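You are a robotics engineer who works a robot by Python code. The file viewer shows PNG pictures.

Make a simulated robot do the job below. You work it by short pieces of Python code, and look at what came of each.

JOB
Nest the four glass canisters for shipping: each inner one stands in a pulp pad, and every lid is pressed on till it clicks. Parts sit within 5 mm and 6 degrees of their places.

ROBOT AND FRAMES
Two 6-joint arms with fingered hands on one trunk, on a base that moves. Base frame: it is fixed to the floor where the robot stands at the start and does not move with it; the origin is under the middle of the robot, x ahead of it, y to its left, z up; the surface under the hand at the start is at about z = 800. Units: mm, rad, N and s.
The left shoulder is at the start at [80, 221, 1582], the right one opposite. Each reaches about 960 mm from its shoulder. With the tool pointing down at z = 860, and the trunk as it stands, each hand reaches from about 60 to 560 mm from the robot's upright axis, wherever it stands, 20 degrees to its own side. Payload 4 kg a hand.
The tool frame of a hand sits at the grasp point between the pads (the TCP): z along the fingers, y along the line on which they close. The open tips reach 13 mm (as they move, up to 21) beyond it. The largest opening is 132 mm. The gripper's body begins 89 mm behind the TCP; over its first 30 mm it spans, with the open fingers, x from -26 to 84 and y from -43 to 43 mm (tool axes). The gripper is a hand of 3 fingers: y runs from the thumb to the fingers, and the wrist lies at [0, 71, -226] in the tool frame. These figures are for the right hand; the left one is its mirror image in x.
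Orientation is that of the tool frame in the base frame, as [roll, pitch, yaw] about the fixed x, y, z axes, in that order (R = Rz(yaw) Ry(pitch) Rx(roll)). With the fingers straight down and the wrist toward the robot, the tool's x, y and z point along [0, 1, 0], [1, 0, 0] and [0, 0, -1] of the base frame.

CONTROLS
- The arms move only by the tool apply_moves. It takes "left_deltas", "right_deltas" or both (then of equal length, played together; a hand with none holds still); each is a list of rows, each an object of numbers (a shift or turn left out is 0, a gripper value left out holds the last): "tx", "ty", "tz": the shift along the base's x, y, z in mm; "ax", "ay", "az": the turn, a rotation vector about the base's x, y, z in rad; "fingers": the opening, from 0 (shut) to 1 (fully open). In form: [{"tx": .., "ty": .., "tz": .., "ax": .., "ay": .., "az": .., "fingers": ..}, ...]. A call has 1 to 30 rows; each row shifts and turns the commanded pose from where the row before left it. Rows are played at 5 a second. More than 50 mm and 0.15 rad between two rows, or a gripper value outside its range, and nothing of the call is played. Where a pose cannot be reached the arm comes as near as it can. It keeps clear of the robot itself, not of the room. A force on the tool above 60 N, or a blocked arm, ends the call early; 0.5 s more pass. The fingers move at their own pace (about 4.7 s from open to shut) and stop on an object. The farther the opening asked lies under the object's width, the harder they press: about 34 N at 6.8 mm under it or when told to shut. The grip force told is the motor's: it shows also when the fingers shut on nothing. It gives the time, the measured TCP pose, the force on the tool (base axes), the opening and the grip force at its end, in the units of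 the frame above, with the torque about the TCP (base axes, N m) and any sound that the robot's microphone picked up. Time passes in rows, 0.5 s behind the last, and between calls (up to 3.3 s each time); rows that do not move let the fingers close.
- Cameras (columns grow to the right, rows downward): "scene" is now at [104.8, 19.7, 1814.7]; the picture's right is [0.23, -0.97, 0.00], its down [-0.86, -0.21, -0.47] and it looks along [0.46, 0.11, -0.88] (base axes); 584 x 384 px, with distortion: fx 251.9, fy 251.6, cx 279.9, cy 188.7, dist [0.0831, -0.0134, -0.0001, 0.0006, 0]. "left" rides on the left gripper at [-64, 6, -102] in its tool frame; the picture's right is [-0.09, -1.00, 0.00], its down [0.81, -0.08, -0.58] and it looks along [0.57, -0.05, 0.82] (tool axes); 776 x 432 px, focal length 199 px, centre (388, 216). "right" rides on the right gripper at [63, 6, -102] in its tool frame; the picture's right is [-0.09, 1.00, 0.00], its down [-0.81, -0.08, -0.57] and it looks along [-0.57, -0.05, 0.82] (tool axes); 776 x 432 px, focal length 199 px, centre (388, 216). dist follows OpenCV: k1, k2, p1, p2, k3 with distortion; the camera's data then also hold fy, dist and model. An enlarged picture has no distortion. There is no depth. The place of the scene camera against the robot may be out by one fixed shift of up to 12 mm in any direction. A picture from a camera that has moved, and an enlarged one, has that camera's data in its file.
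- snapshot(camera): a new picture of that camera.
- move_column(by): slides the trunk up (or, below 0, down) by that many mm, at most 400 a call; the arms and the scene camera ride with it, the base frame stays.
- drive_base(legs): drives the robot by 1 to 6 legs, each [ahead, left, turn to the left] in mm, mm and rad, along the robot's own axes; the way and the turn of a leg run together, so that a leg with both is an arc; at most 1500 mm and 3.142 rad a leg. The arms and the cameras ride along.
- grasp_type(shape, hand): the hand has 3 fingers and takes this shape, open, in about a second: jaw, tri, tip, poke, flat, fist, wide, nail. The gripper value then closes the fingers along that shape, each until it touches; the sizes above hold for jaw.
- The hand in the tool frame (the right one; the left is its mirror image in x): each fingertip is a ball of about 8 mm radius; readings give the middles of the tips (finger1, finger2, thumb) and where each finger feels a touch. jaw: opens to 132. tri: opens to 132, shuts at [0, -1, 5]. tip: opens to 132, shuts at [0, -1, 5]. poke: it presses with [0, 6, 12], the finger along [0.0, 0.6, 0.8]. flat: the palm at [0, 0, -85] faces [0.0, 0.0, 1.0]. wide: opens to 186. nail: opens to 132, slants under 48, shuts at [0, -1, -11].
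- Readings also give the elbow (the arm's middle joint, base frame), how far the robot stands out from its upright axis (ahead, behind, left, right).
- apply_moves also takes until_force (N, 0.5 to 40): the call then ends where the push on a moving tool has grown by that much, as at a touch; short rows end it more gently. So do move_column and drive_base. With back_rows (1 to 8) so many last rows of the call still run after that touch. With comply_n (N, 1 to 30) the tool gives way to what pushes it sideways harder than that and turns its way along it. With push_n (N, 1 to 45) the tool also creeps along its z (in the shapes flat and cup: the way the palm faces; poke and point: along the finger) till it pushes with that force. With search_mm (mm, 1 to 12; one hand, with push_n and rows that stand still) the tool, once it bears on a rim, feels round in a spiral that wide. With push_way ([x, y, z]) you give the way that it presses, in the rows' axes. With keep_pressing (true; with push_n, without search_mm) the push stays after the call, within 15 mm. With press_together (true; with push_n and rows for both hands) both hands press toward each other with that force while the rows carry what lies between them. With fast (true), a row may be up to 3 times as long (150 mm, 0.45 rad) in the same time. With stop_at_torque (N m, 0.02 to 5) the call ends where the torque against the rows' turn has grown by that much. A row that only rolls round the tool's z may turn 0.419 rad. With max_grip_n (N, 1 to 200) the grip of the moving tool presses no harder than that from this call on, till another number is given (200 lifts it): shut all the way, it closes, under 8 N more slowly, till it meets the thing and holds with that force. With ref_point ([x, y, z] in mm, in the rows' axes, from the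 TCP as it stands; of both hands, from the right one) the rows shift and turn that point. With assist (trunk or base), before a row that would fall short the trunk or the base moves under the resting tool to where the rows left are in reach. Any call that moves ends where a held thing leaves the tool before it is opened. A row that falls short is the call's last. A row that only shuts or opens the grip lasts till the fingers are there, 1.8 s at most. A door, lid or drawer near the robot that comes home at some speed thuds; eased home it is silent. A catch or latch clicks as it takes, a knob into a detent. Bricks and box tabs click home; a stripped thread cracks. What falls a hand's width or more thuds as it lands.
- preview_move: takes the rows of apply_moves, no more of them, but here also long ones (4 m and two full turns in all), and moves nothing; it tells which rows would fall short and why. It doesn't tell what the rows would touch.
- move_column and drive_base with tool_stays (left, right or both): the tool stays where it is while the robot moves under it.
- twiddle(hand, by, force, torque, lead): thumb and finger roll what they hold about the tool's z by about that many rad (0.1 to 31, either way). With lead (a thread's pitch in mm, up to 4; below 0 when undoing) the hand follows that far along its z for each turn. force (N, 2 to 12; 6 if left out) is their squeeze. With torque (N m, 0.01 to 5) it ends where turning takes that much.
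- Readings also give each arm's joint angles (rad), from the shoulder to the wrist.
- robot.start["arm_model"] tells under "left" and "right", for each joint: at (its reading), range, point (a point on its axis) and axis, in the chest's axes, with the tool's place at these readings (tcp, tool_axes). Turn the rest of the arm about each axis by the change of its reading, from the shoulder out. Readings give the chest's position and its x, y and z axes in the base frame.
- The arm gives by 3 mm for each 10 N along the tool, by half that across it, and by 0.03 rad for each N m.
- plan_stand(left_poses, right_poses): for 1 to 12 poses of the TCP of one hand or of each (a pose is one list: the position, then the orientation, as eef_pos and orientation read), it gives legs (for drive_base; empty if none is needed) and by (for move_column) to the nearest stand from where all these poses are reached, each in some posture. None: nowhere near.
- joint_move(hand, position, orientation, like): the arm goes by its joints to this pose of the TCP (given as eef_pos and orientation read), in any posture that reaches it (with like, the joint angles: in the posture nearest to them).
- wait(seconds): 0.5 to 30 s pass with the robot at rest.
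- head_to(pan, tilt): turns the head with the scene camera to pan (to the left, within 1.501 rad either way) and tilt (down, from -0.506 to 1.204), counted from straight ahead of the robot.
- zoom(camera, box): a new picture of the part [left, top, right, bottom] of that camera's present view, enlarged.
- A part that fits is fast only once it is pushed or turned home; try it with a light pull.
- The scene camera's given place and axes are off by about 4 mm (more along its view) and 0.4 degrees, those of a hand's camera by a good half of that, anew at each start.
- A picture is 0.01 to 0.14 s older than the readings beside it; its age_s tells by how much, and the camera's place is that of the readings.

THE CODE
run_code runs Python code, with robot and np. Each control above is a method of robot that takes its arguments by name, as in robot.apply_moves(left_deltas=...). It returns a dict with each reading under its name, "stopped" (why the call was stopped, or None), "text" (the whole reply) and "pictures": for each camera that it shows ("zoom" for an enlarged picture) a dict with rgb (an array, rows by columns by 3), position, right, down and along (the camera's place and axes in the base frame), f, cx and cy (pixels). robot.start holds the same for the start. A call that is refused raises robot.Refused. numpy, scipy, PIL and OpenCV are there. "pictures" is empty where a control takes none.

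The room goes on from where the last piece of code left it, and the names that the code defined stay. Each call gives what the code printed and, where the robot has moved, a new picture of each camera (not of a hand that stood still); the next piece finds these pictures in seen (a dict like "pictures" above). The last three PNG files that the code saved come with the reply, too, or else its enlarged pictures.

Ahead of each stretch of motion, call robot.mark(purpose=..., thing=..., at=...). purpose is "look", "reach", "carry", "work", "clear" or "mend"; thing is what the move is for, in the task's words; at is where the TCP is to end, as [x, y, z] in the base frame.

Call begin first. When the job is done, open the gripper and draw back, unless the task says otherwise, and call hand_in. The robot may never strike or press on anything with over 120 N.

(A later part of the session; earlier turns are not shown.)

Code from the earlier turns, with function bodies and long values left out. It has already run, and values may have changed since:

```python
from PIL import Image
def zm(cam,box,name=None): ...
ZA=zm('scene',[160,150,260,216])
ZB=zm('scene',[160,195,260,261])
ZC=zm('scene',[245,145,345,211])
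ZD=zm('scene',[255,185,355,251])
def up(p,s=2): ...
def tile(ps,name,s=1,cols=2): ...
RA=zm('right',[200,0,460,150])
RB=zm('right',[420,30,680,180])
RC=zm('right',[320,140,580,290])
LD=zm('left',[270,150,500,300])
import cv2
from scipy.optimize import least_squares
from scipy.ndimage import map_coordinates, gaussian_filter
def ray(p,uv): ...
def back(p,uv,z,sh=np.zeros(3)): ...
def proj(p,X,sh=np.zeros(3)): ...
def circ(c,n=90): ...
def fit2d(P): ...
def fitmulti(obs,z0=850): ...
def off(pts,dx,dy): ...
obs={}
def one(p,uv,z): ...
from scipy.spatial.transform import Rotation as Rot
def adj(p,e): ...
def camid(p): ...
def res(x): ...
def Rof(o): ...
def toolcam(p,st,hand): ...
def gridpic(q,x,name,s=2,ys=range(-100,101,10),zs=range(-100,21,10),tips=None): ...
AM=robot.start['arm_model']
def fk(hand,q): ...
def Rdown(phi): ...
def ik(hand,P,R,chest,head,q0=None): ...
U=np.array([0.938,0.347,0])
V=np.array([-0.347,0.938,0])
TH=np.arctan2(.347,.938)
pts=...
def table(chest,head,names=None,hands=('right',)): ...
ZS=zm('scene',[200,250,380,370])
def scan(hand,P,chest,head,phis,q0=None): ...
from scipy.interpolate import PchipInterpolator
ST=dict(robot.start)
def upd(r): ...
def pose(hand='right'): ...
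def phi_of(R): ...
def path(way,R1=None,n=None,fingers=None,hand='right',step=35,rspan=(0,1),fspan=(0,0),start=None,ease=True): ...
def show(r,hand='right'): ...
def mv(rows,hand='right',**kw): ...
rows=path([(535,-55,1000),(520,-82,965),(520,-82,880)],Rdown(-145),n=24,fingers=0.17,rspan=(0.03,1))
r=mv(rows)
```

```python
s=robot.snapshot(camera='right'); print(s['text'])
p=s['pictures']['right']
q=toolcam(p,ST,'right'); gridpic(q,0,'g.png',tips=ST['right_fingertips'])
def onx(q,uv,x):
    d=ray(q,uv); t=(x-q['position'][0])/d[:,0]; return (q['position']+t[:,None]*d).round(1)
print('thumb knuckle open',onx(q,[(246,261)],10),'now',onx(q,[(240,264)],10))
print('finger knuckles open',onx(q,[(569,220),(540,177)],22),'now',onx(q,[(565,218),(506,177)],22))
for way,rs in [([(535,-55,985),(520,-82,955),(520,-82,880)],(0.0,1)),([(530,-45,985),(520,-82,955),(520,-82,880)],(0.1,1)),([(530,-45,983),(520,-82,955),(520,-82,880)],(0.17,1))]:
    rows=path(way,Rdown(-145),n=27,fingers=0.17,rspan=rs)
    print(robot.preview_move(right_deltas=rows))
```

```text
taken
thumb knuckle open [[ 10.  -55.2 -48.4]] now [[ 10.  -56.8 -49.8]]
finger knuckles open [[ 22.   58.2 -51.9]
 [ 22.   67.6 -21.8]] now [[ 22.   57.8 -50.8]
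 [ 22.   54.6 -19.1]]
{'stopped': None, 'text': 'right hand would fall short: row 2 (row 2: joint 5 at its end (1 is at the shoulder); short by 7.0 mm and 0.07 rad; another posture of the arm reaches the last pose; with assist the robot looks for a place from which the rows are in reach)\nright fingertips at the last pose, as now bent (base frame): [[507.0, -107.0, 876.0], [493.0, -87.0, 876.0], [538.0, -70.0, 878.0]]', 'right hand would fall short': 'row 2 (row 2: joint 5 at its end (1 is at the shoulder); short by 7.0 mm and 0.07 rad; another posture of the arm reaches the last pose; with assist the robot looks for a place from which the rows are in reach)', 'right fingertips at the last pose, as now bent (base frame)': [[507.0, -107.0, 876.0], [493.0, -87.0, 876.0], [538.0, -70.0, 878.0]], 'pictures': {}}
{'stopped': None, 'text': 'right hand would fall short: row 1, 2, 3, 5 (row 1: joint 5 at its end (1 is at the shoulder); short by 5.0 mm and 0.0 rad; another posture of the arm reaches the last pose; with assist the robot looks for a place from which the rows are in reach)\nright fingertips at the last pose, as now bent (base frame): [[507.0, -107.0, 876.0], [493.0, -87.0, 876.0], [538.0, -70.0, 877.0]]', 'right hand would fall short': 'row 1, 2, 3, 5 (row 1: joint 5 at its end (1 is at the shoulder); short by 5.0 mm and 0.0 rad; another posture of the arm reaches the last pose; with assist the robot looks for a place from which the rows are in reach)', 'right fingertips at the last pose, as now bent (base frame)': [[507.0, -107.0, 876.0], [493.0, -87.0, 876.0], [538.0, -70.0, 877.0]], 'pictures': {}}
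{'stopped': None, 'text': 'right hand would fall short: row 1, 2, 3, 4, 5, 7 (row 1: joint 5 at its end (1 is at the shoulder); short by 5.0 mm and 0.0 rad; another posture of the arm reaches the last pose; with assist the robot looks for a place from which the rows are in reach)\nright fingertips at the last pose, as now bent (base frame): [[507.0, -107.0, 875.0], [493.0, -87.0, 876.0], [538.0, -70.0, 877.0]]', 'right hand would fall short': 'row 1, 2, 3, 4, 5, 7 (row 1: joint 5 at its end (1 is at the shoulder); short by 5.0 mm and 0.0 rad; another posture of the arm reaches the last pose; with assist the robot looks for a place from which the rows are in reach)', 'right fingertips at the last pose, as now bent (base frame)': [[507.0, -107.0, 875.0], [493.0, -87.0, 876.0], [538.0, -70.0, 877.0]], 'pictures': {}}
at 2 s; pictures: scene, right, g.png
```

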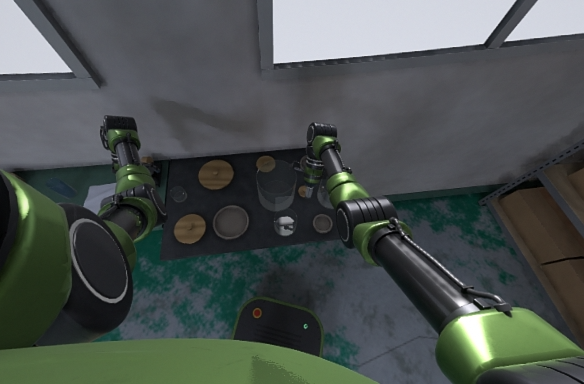

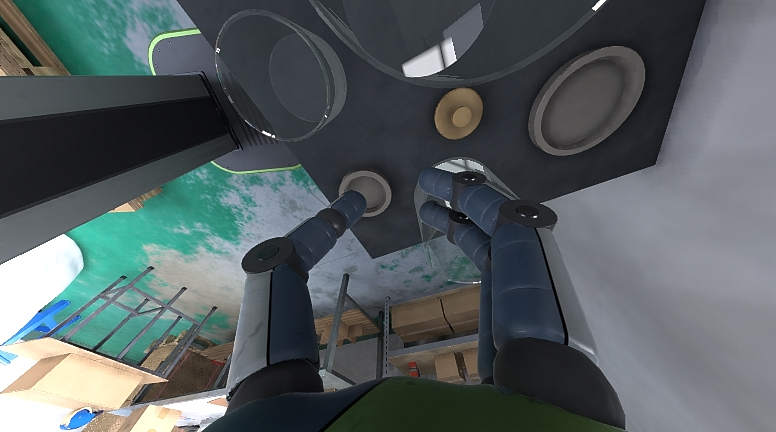

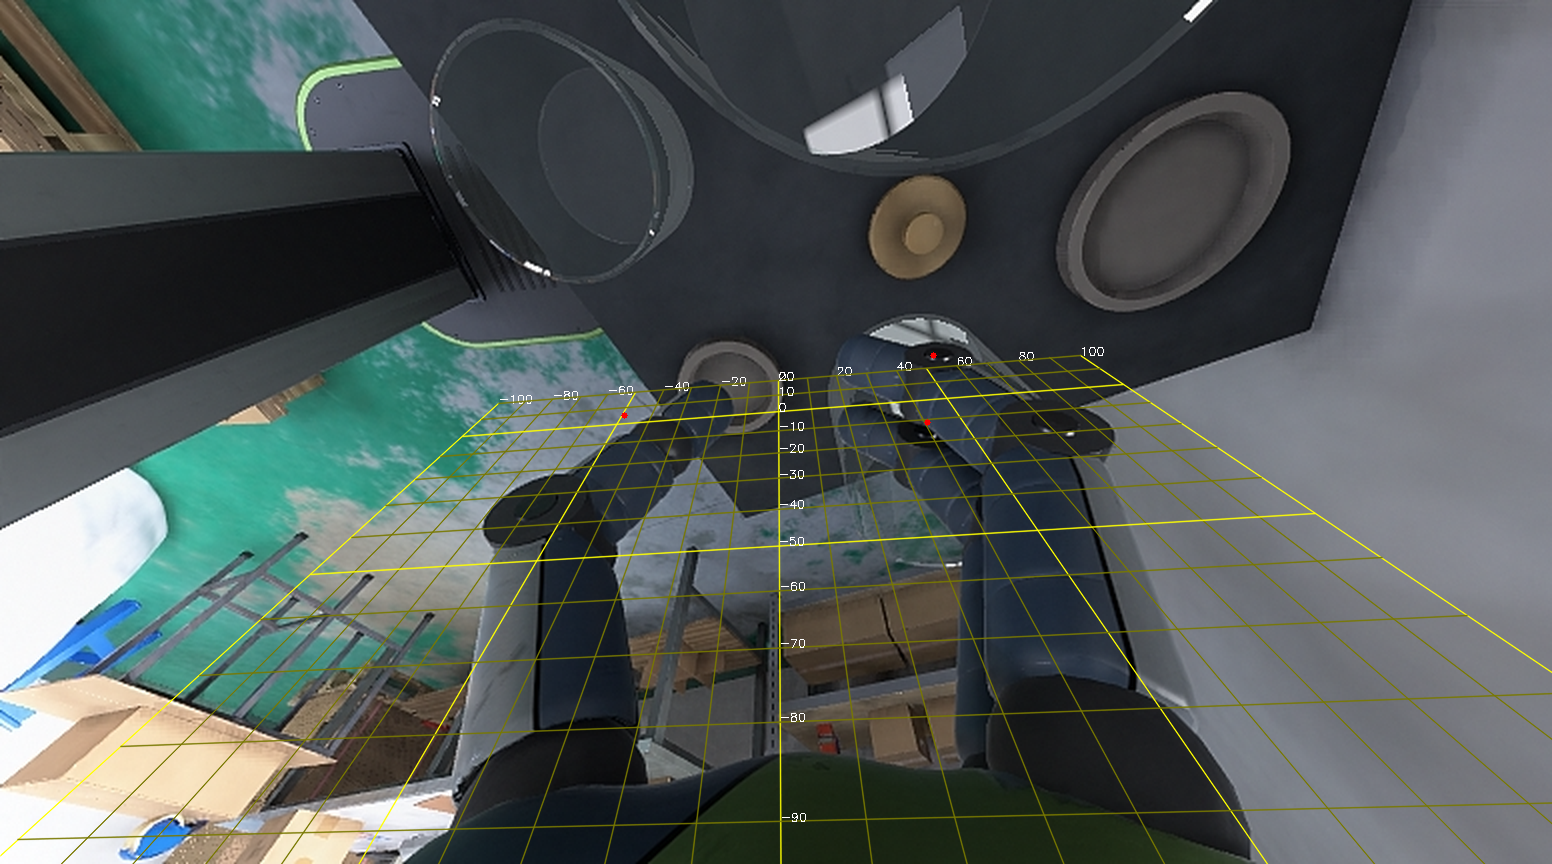

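```python
def ok(rows,hand='right'):
    t=robot.preview_move(**{hand+'_deltas':rows})
    bad=[k for k in t if 'fall short' in k]
    if bad: print('PREVIEW',t['text'])
    return not bad
def go(rows,hand='right',**kw):
    if ok(rows,hand): return mv(rows,hand,**kw)
rows=path([(535,-55,935),(520,-82,880)],Rdown(-145),n=23,fingers=0.6)
if ok(rows):
    robot.mark(purpose='reach',thing='smallest pulp pad',at=[520,-82,880])
    r=upd(robot.grasp_type(shape='flat',hand='right')); show(r)
    p=robot.snapshot(camera='right')['pictures']['right']
    gridpic(toolcam(p,ST,'right'),0,'g0.png',tips=ST['right_fingertips'])
    r=go(rows)
```

```text
stopped: None
  eef_pos [567.2, 1.6, 985.5]
  orientation [-3.139, 0.0, 1.571]
  contact_force [0.7, 0.4, 0.2]
  torque [0.0, 0.01, 0.0]
  width 0.0
  grasp_force 0.1
  fingertips [[11.6, 21.4, 16.7], [-12.0, 22.1, 15.9], [0.0, 21.0, 2.5]]
  joint angles [-0.379, 0.696, 0.0, 0.677, 0.267, -2.019, 0.414]
stopped: None
  eef_pos [518.6, -82.8, 881.3]
  orientation [3.139, 0.001, -0.961]
  contact_force [-0.2, -0.3, 0.2]
  torque [-0.03, 0.01, 0.01]
  width 0.0
  grasp_force 0.1
  fingertips [[12.4, 21.2, 15.5], [-11.4, 21.3, 14.5], [0.3, 21.5, -3.2]]
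  joint angles [-0.246, 0.063, 0.0, 1.319, 0.346, -0.749, 2.601]
  * right joints allow a turn about the tool's z of [0.175, -5.76]
at 9 s; pictures: scene, right, g0.png
```

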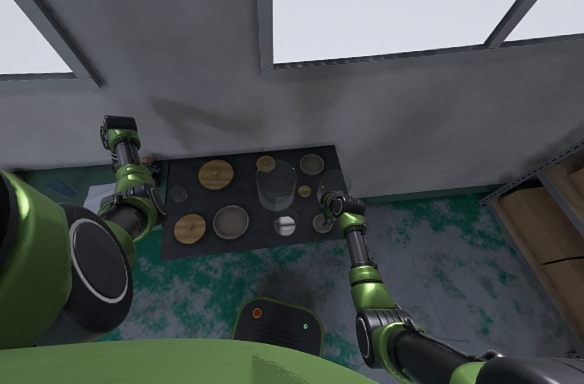

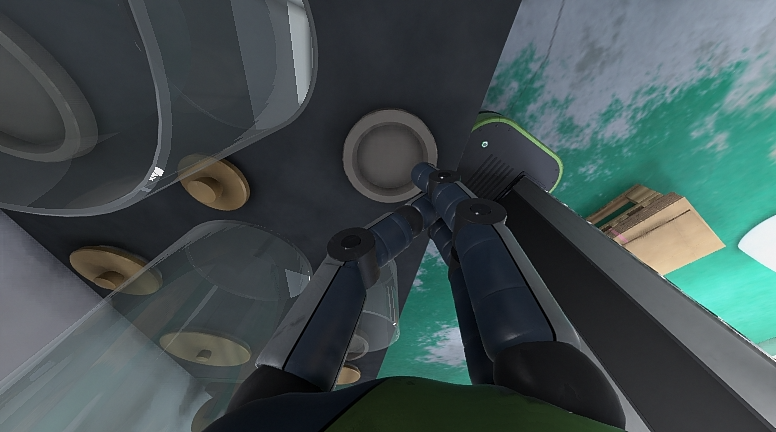

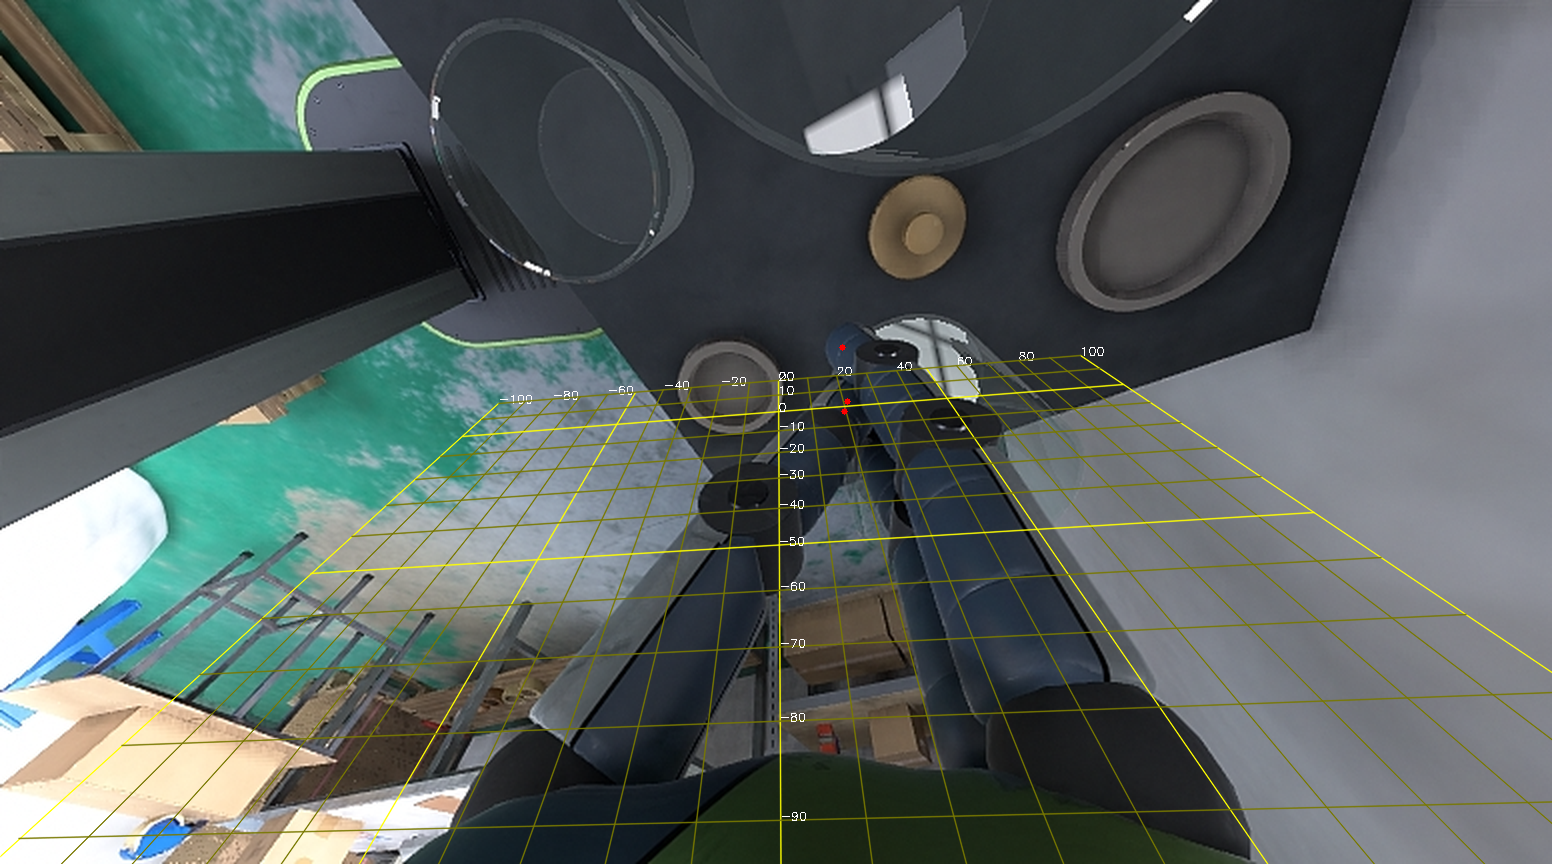

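```python
S1=dict(ST)
R1a=zm('right',[290,100,490,212]); R1b=zm('right',[140,130,320,230]); R1c=zm('right',[0,0,390,220]); R1d=zm('right',[50,210,410,410])
Image.fromarray(np.array(up(R1a,2))).save('a.png')
tile([R1b,R1c,R1d,zm('right',[320,160,420,222])],'b.png')
S1a=zm('scene',[285,145,375,210]); S1b=zm('scene',[245,145,335,210])
tile([S1a,S1b],'c.png',s=1)
```

```text
at 9 s; pictures: a.png, b.png, c.png
```

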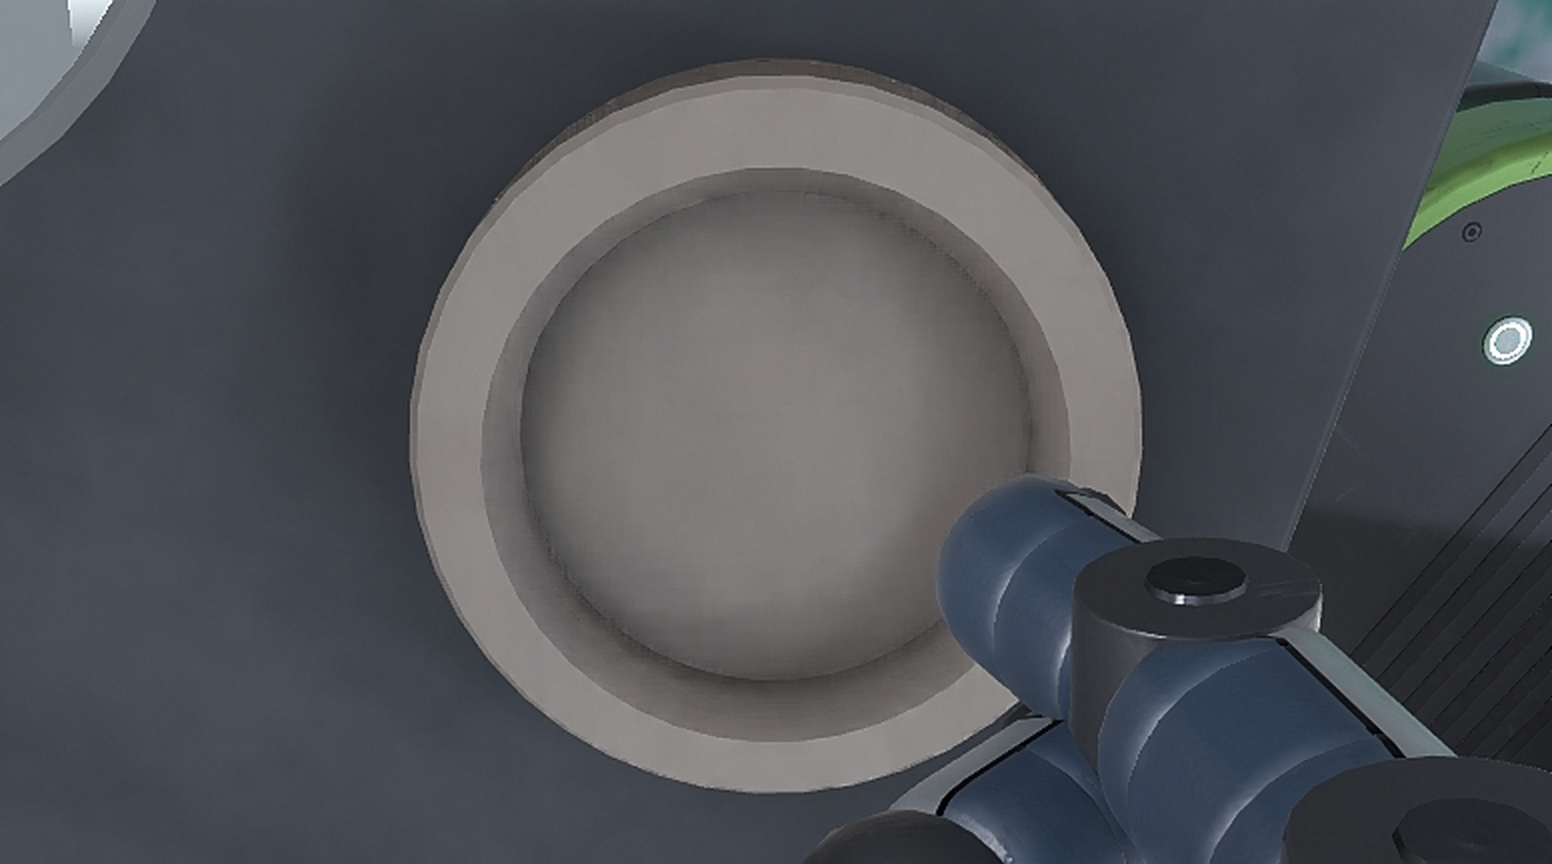

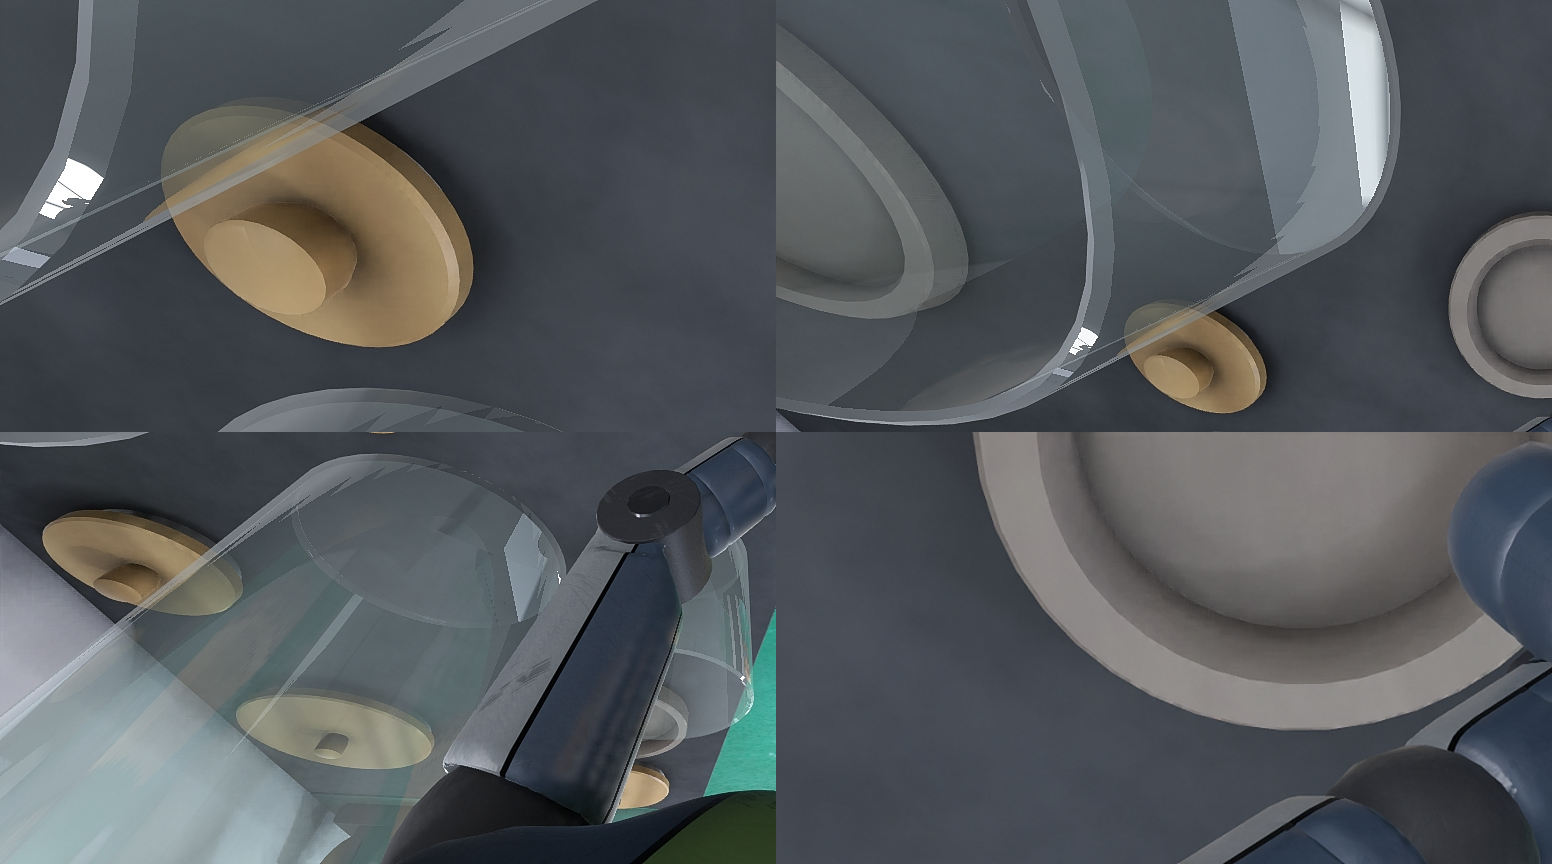

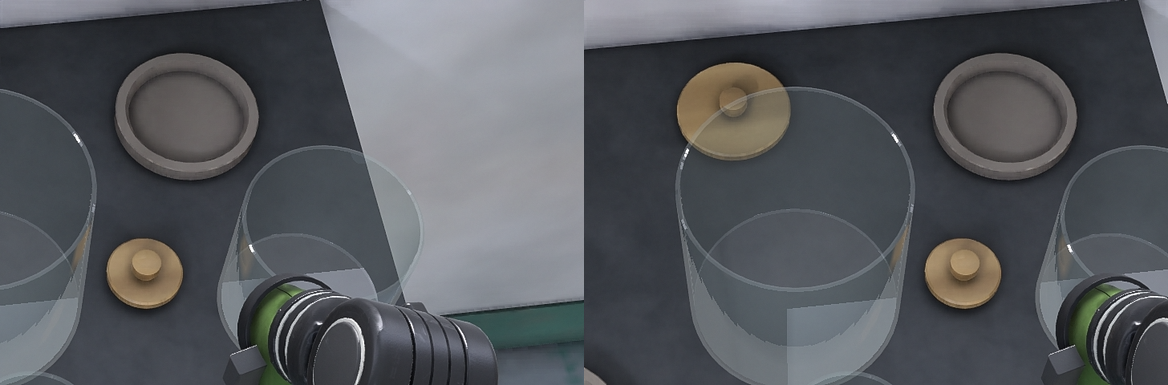

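```python
def adjc(p,e):
    M=np.c_[p['right'],p['down'],p['along']]
    return adj(p,np.r_[M@e[:3],M@e[3:6]])
def half(pts): return [((a+.5)/2-.5,(b+.5)/2-.5) for a,b in pts]
O={}
def add(obj,ring,p,uv): O.setdefault(obj,{}).setdefault(ring,[]).append((p,np.array(uv,float)))
for k,(o,g) in {'Arim':('A','rim'),'Crim':('C','rim'),'Drim':('D','rim'),'Bbase':('B','base'),'LB':('LB','top'),'LA':('LA','top')}.items():
    for p,uv in obs[k]: add(o,g,p,uv)
add('PD','in',R1a,half([(775,167),(482,460),(775,742),(1070,450),(560,258),(990,256),(560,660)]))
add('PD','in',RC,off([(140,537),(84,585),(143,639),(203,590)],0,432))
add('PD','in',ZD,off([(978,567),(935,606),(982,648),(1025,609)],584,385))
add('PD','floor',R1a,half([(778,190),(521,435),(775,680),(1031,420),(600,618),(945,251)]))
add('PD','top',R1a,half([(778,75),(410,450),(1142,420),(520,182),(1040,182)]))
add('PD','base',R1a,half([(778,58),(660,80),(890,78)]))
add('LD','knob',RB,obs['LDknob'][1][1]); add('LD','knob',R1b,[(243,219),(204,249),(225,291),(292,315),(327,284),(300,238)])
add('LD','knob',S1a,[(146,249),(132,263),(146,276),(160,263)])
add('LD','knobfoot',R1b,[(280,202),(330,218),(357,257),(348,281)])
add('LD','top',R1b,[(161,178),(185,245),(270,318),(380,346),(448,270),(415,195),(330,135),(240,117)])
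add('LD','top',RB,off([(911,172),(836,252),(886,314),(966,226)],776,0))
add('LD','top',S1a,[(145,238),(107,271),(144,304),(182,271)])
add('B','rim',R1c,off([(1052,0),(1090,95),(1112,200),(1110,300),(1072,380),(1000,415),(900,425),(800,413)],776,0))
add('B','rim',S1a,[(325,145),(243,215),(265,167),(424,232),(395,173)])
add('B','rim',RC,off([(440,845),(317,750),(345,812),(360,668),(470,614),(520,828)],0,432))
add('B','base',R1c,off([(1383,0),(1400,90),(1390,180),(1360,228)],776,0))
add('A','base',R1d,off([(380,454),(330,465),(470,476),(545,535)],0,432))
add('A','base',ZD,off([(607,455),(640,512),(710,540),(780,512),(811,450)],584,385))
add('C','base',ZD,off([(699,630),(720,670),(762,685),(805,668),(825,630)],584,385))
add('C','base',RA,[(436,255),(415,170),(420,322),(375,120)])
add('PC','in',S1a,[(183,66),(128,113),(189,161),(246,114)])
add('PC','in',RB,off([(1345,73),(1412,145),(1200,335),(1138,270),(1215,137),(1335,272)],776,0))
add('PC','in',R1c,off([(776,87),(850,160),(903,270),(840,300),(776,280)],776,0))
add('LC','top',ZC,off([(708,61),(651,110),(707,154),(763,107)],584,0))
add('LC','top',R1d,off([(43,543),(90,518),(180,541),(236,593),(195,615),(75,582)],0,432))
add('LC','knob',R1d,off([(94,585),(115,578),(142,596),(128,604)],0,432)); add('LC','knob',ZC,off([(706,86),(693,98),(706,110),(720,98)],584,0))
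add('LA','top',R1d,off([(237,716),(300,696),(400,718),(432,748),(370,768),(280,750)],0,432))
add('LA','knob',R1d,off([(315,751),(328,745),(342,754),(330,759)],0,432)); add('LA','knob',ZA,[(319,117),(305,130),(318,142),(334,129)])
add('PB','in',ZB,off([(417,458),(317,549),(404,630),(501,538)],0,385)); add('PB','top',ZB,off([(418,446),(305,550),(402,642),(513,537)],0,385))
Z0G={'rim':900,'base':800,'top':812,'in':816,'floor':805,'knob':825,'knobfoot':812}
CAL=np.zeros((3,6))
def bundle(O,ties=(),verbose=True):
    names=[];x0=list(np.zeros(18))
    I={}
    for o in O:
        g=next(iter(O[o])); c,_=fit2d(back(*O[o][g][0],Z0G.get(g,850)))
        I[o]=len(x0); x0+=list(c[:2])
        for g in O[o]:
            c,_=fit2d(back(*O[o][g][0],Z0G.get(g,850))); I[o,g]=len(x0); x0+=list(c[2:])
    def res(x,det=False):
        E=x[:18].reshape(3,6); out=[]
        for o in O:
            for g in O[o]:
                z,rr=x[I[o,g]:I[o,g]+2]
                for p,uv in O[o][g]:
                    P=back(adjc(p,E[camid(p)]),uv,z); d=(np.hypot(P[:,0]-x[I[o]],P[:,1]-x[I[o]+1])-rr)
                    if det and np.abs(d).max()>1.2: print('  resid',o,g,camid(p),d.round(1))
                    out+=list(d/(0.8 if camid(p)==0 else 0.5)/max(1,len(d)/8)**.5)
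        out+=list(E[0,:3]/7)+list(E[0,3:]/0.005)+list(E[1:,:3].ravel()/2)+list(E[1:,3:].ravel()/0.003)
        for a,b,k in ties: out.append((x[I[a]+k]-x[I[b]+k])/0.2)
        return np.array(out)
    r=least_squares(res,np.array(x0),x_scale=np.r_[np.tile([1,1,1,.001,.001,.001],3),np.ones(len(x0)-18)],loss='soft_l1',f_scale=1.5)
    res(r.x,True)
    print(r.x[:18].reshape(3,6))
    for o in O: print(o,r.x[I[o]:I[o]+2].round(1),{g:tuple(float(v) for v in r.x[I[o,g]:I[o,g]+2].round(1)) for g in O[o]})
    return r.x,I
ties=[(('A','base'),('B','base'),0),(('A','base'),('C','base'),0),(('A','base'),('PD','base'),0),(('LD','top'),('LD','knobfoot'),0),(('PB','in'),('PD','in'),0),(('PB','top'),('PD','top'),0)]
X,I=bundle(O,ties); CAL=X[:18].reshape(3,6)
```

```text
resid A rim 0 [ 0.1 -0.8 -0.5  0.4 -0.3  1.2 -2.9]
  resid A rim 1 [ 0.3  0.6 -0.4  0.   1.2 -0.9]
  resid A base 1 [ 1.8 -0.4  0.2 -3.1]
  resid A base 0 [ 1.5 -0.7  1.5 -0.6 -0.3]
  resid C rim 0 [-0.9  0.2  0.5 -0.4 -0.6  1.6]
  resid B rim 1 [ 1.2  0.1 -0.9  1.4  0.1 -1.4]
  resid LA knob 1 [-1.1  9.8 -0.3  0.9]
  resid LA knob 0 [ 0.3 -1.3 -0.9  0.2]
  resid PD in 1 [-0.5 -0.5 -1.5 -0.4]
  resid PD in 0 [-2.7 -0.2 -0.4  0. ]
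  resid LD knob 1 [ 0.  -0.2  1.2 -0.3 -0.2  1.3]
  resid LD knob 0 [ 0.5  0.5  0.4 -1.8]
  resid LD top 0 [ 0.8  2.   1.1 -0.1]
  resid PC in 0 [-3.  -1.  -0.6  0.5]
  resid PC in 1 [ 0.4  2.7 -0.2  0.7 -2.  -0.4]
  resid PC in 1 [ 0.5 -0.3  0.1  1.4 -0.4]
  resid LC top 1 [-0.2 -0.5  2.7  0.1 -0.5  5.9]
  resid LC knob 1 [-0.4  1.9 -1.   2.4]
[[12.5332 -0.1822  6.571   0.0027  0.0067 -0.0022]
 [-3.9196  0.922   1.1549 -0.0052  0.0039  0.0018]
 [-0.8951 -2.5002 -3.508   0.0019 -0.0003  0.    ]]
A [605.9 134.6] {'rim': (967.8, 79.0), 'base': (807.2, 77.1)}
C [475.4  64.5] {'rim': (889.0, 45.1), 'base': (807.2, 45.6)}
D [503.1 544.4] {'rim': (843.3, 29.7)}
B [ 658.2 -102.4] {'base': (807.2, 61.4), 'rim': (928.0, 61.9)}
LB [372.5 441.3] {'top': (812.6, 62.5)}
LA [643.  430.4] {'top': (815.4, 79.4), 'knob': (829.5, 11.9)}
PD [520.7 -84.1] {'in': (819.3, 32.1), 'floor': (810.9, 29.0), 'top': (819.5, 40.2), 'base': (807.2, 40.3)}
LD [651.6  15.2] {'knob': (831.0, 11.1), 'knobfoot': (818.5, 9.0), 'top': (818.4, 27.3)}
PC [802.5  11. ] {'in': (816.2, 47.6)}
LC [754.6 222.2] {'top': (815.2, 45.8), 'knob': (828.8, 11.6)}
PB [435.4 287.2] {'in': (819.3, 65.0), 'top': (819.5, 73.7)}
at 9 s; pictures: none, as the robot has not moved
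```

```python
robot.mark(purpose='reach',thing='smallest pulp pad',at=[519,-85,824])
r=upd(robot.grasp_type(shape='jaw',hand='right')); show(r)
Rg=Rdown(-145)
tgt=np.array([520.7,-84.1,0])+2*Rg[:,1]
r=go(path([(tgt[0],tgt[1],842)],Rg,n=16,fingers=0.105))
```

```text
stopped: None
  eef_pos [518.9, -82.8, 881.3]
  orientation [3.14, 0.001, -0.961]
  contact_force [-0.1, 0.3, -0.5]
  torque [-0.01, 0.02, 0.0]
  width 132.0
  grasp_force 0.1
  fingertips [[12.0, 75.1, 6.3], [-11.8, 75.8, 5.7], [-0.9, -72.5, 5.7]]
  joint angles [-0.244, 0.063, 0.0, 1.319, 0.346, -0.749, 2.601]
stopped: None
  eef_pos [518.3, -86.6, 843.7]
  orientation [3.139, 0.001, -0.96]
  contact_force [-0.2, 0.2, -0.3]
  torque [0.03, -0.01, 0.01]
  width 13.0
  grasp_force 0.0
  fingertips [[12.3, 14.9, 4.5], [-12.5, 15.1, 5.0], [0.0, -15.9, 3.6]]
  joint angles [-0.239, 0.105, 0.0, 1.147, 0.408, -0.628, 2.515]
  * right joints allow a turn about the tool's z of [0.175, -1.92]
at 13 s; pictures: scene, right
```

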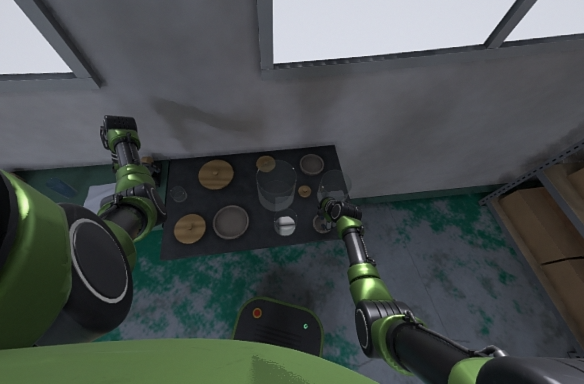

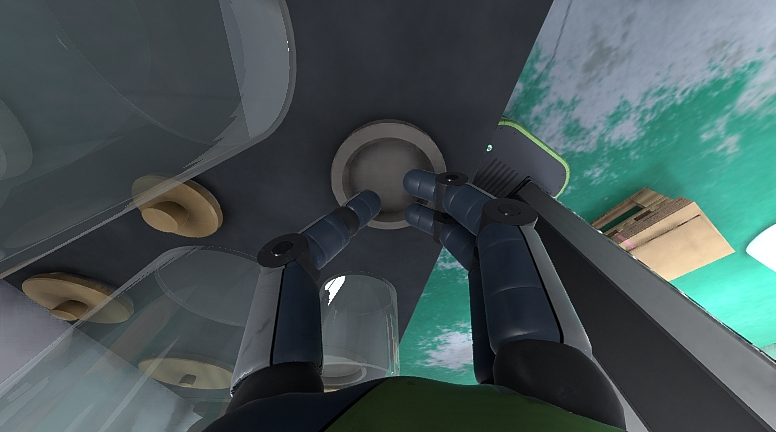

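```python
def snap(p,c,win=6,n=120,sign=0,it=3,fixr=False,thr=0.7,mask=None):
    """fit horizontal circle c=(x,y,z,r) to image edges; returns c, inlier pixels"""
    g=gaussian_filter(p['rgb'].astype(float),(0.8,0.8,0)); H,W=g.shape[:2]; c=np.array(c,float)
    rng=np.random.default_rng(0)
    for k in range(it):
        uv=proj(p,circ(c,n)); T=np.roll(uv,-1,0)-np.roll(uv,1,0); N=np.c_[T[:,1],-T[:,0]]; N/=np.linalg.norm(N,axis=1)[:,None]
        out=proj(p,circ(c+[0,0,0,1],n))-uv; N*=np.sign((N*out).sum(1))[:,None]
        w=win if k==0 else min(win,2.0); s=np.arange(-w,w+.01,.25)
        Q=uv[:,None]+s[None,:,None]*N[:,None]
        val=np.stack([map_coordinates(g[...,j],[Q[...,1],Q[...,0]],order=1,mode='nearest') for j in range(3)],-1)
        dv=np.gradient(gaussian_filter(val,(0,1.5,0)),.25,axis=1)
        d=np.linalg.norm(dv,axis=2)/1.73 if sign==0 else sign*dv.mean(2)
        j=d.argmax(1); good=(d.max(1)>thr)&(j>0)&(j<len(s)-1)&(uv[:,0]>3)&(uv[:,0]<W-4)&(uv[:,1]>3)&(uv[:,1]<H-4)
        if mask is not None: good&=mask(uv)
        e=Q[np.arange(n),j][good]
        if len(e)<8: return c,e[:0]
        P=back(p,e,c[2]); sc=np.abs((N*out).sum(1))[good]
        best=None
        for _ in range(200):
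            cc,_=fit2d(P[rng.choice(len(P),3,replace=False)])
            if not abs(cc[3]-c[3])<0.12*c[3]+1: continue
            inl=np.abs(np.hypot(P[:,0]-cc[0],P[:,1]-cc[1])-cc[3])*sc<0.8
            if best is None or inl.sum()>best.sum(): best=inl
        if best is None: return c,e[:0]
        c,_=fit2d(P[best])
    return c,e[best]
def draw(p,circs=(),ptsl=(),s=2,name=None):
    im=np.array(up(p,s)).copy(); cols=[(255,0,0),(0,255,0),(255,255,0),(0,255,255),(255,0,255),(255,128,0)]
    for i,c in enumerate(circs):
        for u in (proj(p,circ(c,72))+.5)*s:
            if abs(u).max()<1e4: cv2.circle(im,(int(u[0]),int(u[1])),1,cols[i%6],-1)
    for i,e in enumerate(ptsl):
        for u in (np.array(e)+.5)*s: cv2.circle(im,(int(u[0]),int(u[1])),2,cols[i%6],-1)
    if name: Image.fromarray(im).save(name)
    return dict(rgb=im)
def cal(p): return adjc(p,CAL[camid(p)])
R2a=zm('right',[270,110,510,244])
out=[]
for p in (RC,R1a,R2a,ZD):
    c,e=snap(cal(p),(520.7,-84.1,819.3,32.1),win=8 if p is R2a else 4,sign=1); print(c.round(1),len(e)); out.append((p,e))
tile([draw(p,ptsl=[e],s=1) for p,e in out],'a.png')
print(fitmulti(out[:3]),fitmulti(out[1:3]))
q=toolcam(R2a,ST,'right'); draw(q,ptsl=[proj(q,ST['right_fingertips'])],name='b.png')
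```

```text
[520.1 -84.7 819.3  32.5] 120
[520.7 -83.9 819.3  32.4] 105
[520.2 -84.7 819.3  32.1] 87
[520.2 -84.6 819.3  32.5] 120
(array([519.3, -85.4, 813.4,  33.3]), np.float64(1.52)) (array([518. , -86.5, 815.9,  33.1]), np.float64(0.31))
at 13 s; pictures: a.png, b.png
```

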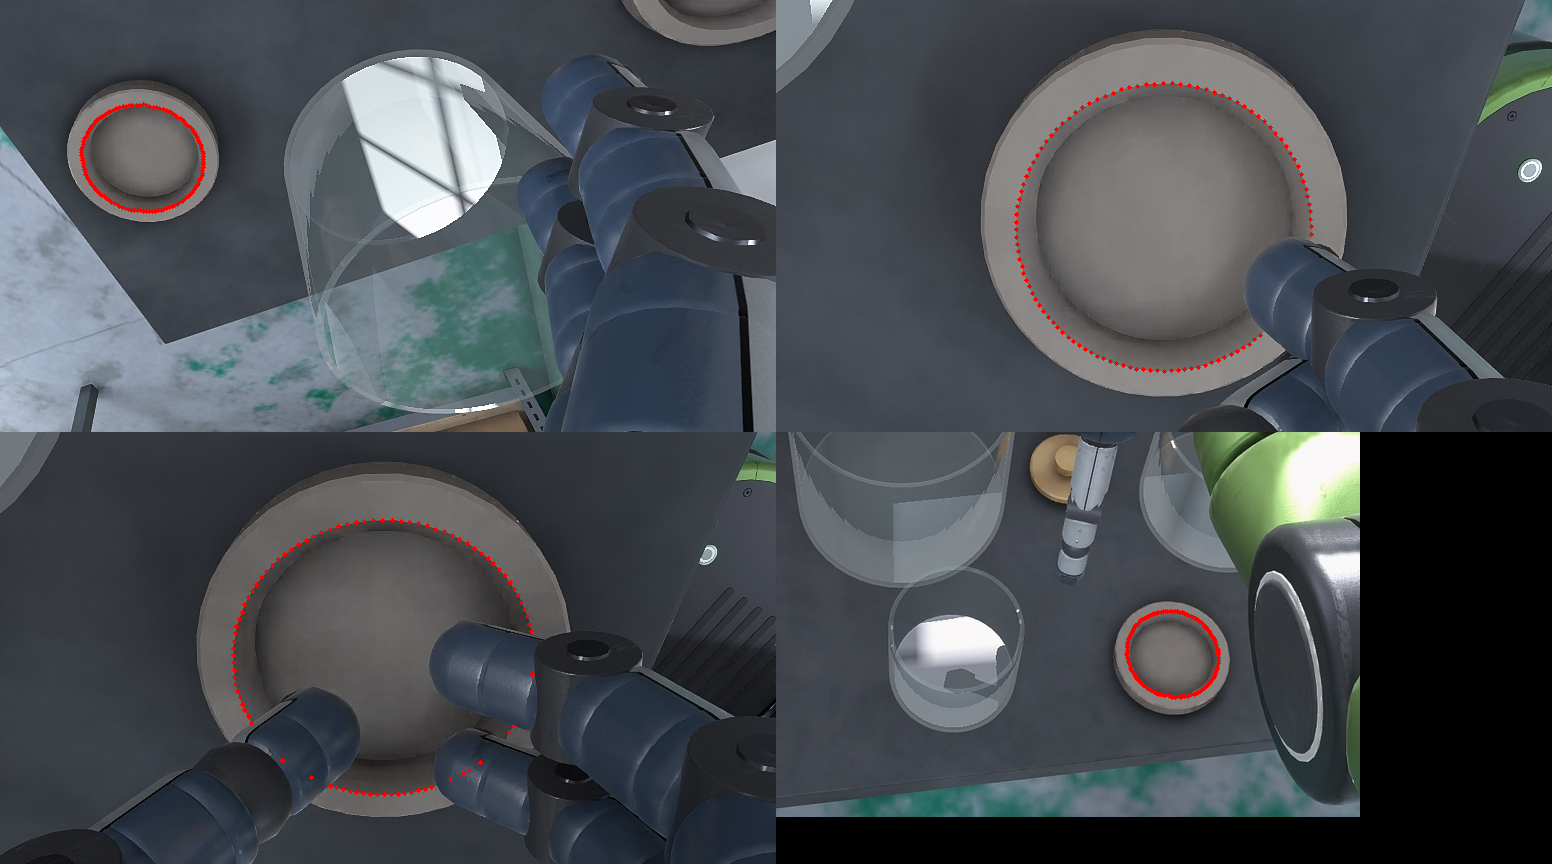

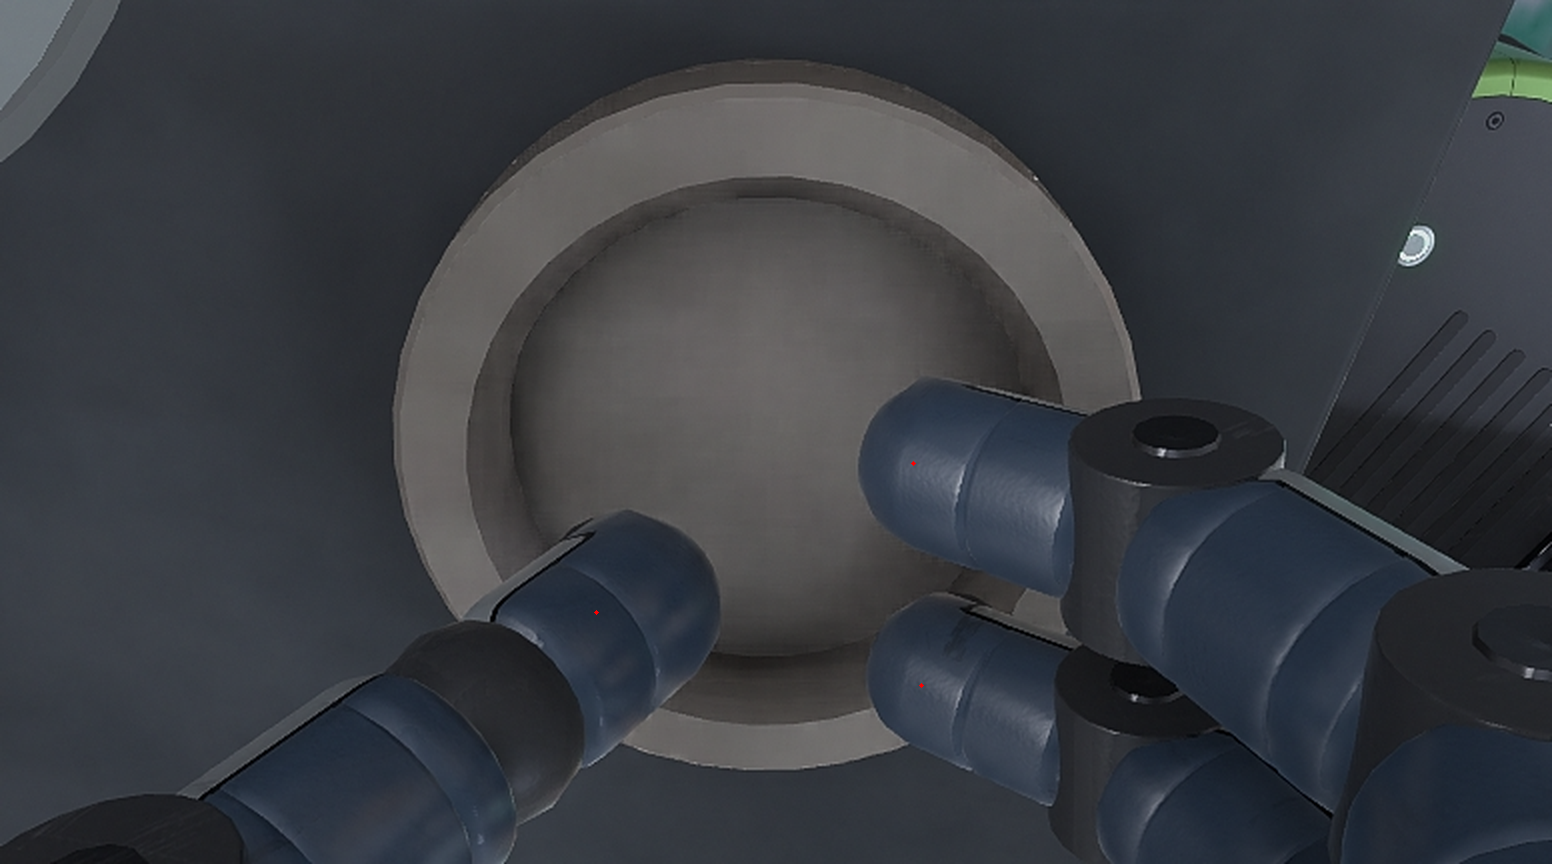

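```python
def down(dz,n,dx=0,dy=0,**f): return [dict(tx=dx/n,ty=dy/n,tz=dz/n,**f) for _ in range(n)]
robot.mark(purpose='reach',thing='smallest pulp pad',at=[519,-85.6,822])
r=mv([dict(tx=0.4,ty=1.0,tz=-5),dict(tz=-5),dict(tz=-4)]+down(-16,10),until_force=2.5)
print(r['text'])
```

```text
stopped: stopped in row 11 (right hand): the force on the tool changed by as much as was asked; the commanded pose now lies on the row's line, as far along as the tool got
  eef_pos [519.1, -85.5, 818.9]
  orientation [3.139, 0.001, -0.961]
  contact_force [0.3, 0.1, 0.2]
  torque [-0.02, 0.03, -0.03]
  width 13.7
  grasp_force 0.0
  fingertips [[12.3, 14.9, 4.5], [-12.5, 15.1, 5.0], [0.0, -15.9, 3.6]]
  joint angles [-0.241, 0.145, 0.0, 1.019, 0.463, -0.548, 2.452]
  * right joints allow a turn about the tool's z of [0.175, -1.396]
  * stopped in row 11 (right hand) the force on the tool changed by as much as was asked; the commanded pose now lies on the row's line, as far along as the tool got
time_s: 15.9
left_eef_pos: [442.1, 593.4, 986.5]
left_orientation: [-3.139, 0.003, 1.57]
left_contact_force: [-0.5, 0.3, -0.7]
left_torque: [-0.01, 0.0, -0.04]
left_width: 131.9
left_grasp_force: 0.1
left_shape: jaw
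left_fingertips: [[-11.5, 73.9, 4.8], [11.5, 74.3, 5.1], [-0.3, -74.9, 3.5]]
left_joint angles: [0.712, 0.564, 0.0, 0.911, -0.478, -1.993, -0.794]
left_elbow: [256.5, 372.0, 1285.9]
right_eef_pos: [519.1, -85.5, 818.9]
right_orientation: [3.139, 0.001, -0.961]
right_contact_force: [0.3, 0.1, 0.2]
right_torque: [-0.02, 0.03, -0.03]
right_width: 13.7
right_grasp_force: 0.0
right_shape: jaw
right_fingertips: [[12.3, 14.9, 4.5], [-12.5, 15.1, 5.0], [0.0, -15.9, 3.6]]
right_joint angles: [-0.241, 0.145, 0.0, 1.019, 0.463, -0.548, 2.452]
right_elbow: [168.6, -201.5, 1213.9]
right joints allow a turn about the tool's z of: [0.175, -1.396]
trunk travel left (down, up): [-834.0, 6.0]
robot x, y, heading: [2.2, -1.2, 0.0]
stands out: [581.0, 290.0, 650.0, 306.0]
chest position: [4.0, 1.3, 1581.3]
chest axes: [[1.0, 0.0, -0.0026], [0.0, 1.0, -0.0012], [0.0026, 0.0012, 1.0]]
head pan, tilt: [0.236, 1.073]
stopped in row 11 (right hand): the force on the tool changed by as much as was asked; the commanded pose now lies on the row's line, as far along as the tool got
at 16 s; pictures: scene, right
```

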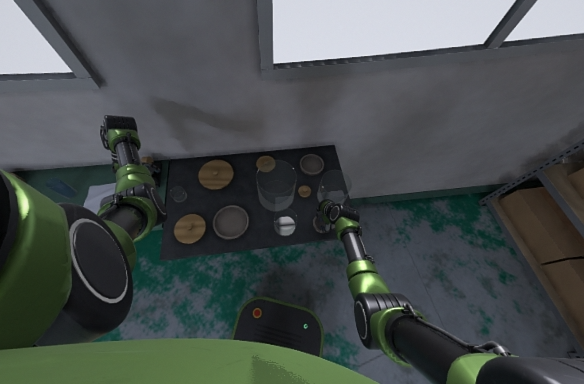

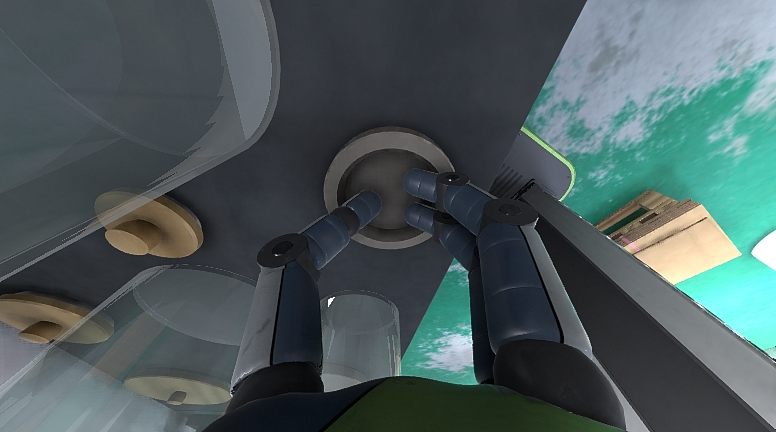

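```python
R3a=zm('right',[270,110,510,244])
for z in (812,815,818):
    print(z,[snap(cal(p),(519,-84.1,z,33),win=9,sign=1)[0].round(1) for p in (R1a,R2a,R3a)])
robot.mark(purpose='reach',thing='smallest pulp pad',at=[519,-85.6,819])
r=mv([dict(fingers=0.26)]+[dict()]*3)
print([l for l in r['text'].split('\n') if 'touch' in l])
R4a=zm('right',[240,110,540,277])
```

```text
812 [array([519.2, -81.6, 812. ,  33.9]), array([518.4, -81.5, 812. ,  34. ]), array([519.2, -80.2, 812. ,  34.1])]
815 [array([519.8, -82.6, 815. ,  33.3]), array([519.1, -82.8, 815. ,  33.3]), array([520.2, -81.8, 815. ,  33.2])]
818 [array([520.4, -83.5, 818. ,  32.7]), array([519.9, -84.1, 818. ,  32.5]), array([521.2, -83.4, 818. ,  32.2])]
stopped: None
  eef_pos [518.7, -85.5, 819.2]
  orientation [3.139, 0.001, -0.961]
  contact_force [0.6, -0.7, 1.1]
  torque [-0.01, 0.04, 0.02]
  width 30.1
  grasp_force 0.1
  fingertips [[11.6, 21.4, 3.7], [-12.3, 21.2, 4.0], [0.2, -21.6, 2.2]]
  joint angles [-0.241, 0.145, 0.0, 1.019, 0.461, -0.55, 2.454]
  * left_mean force [0.04, 0.23, 0.05]
  * right_mean force [0.03, -0.15, 0.64]
  * right_touch [[14.9, 29.2, 7.7], [-15.7, 28.0, 8.7], [2.2, -28.9, 7.1]]
  * right joints allow a turn about the tool's z of [0.175, -1.396]
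['right_touch: [[14.9, 29.2, 7.7], [-15.7, 28.0, 8.7], [2.2, -28.9, 7.1]]']
at 18 s; pictures: scene, right, 046_zoom.png, 048_zoom.png
```

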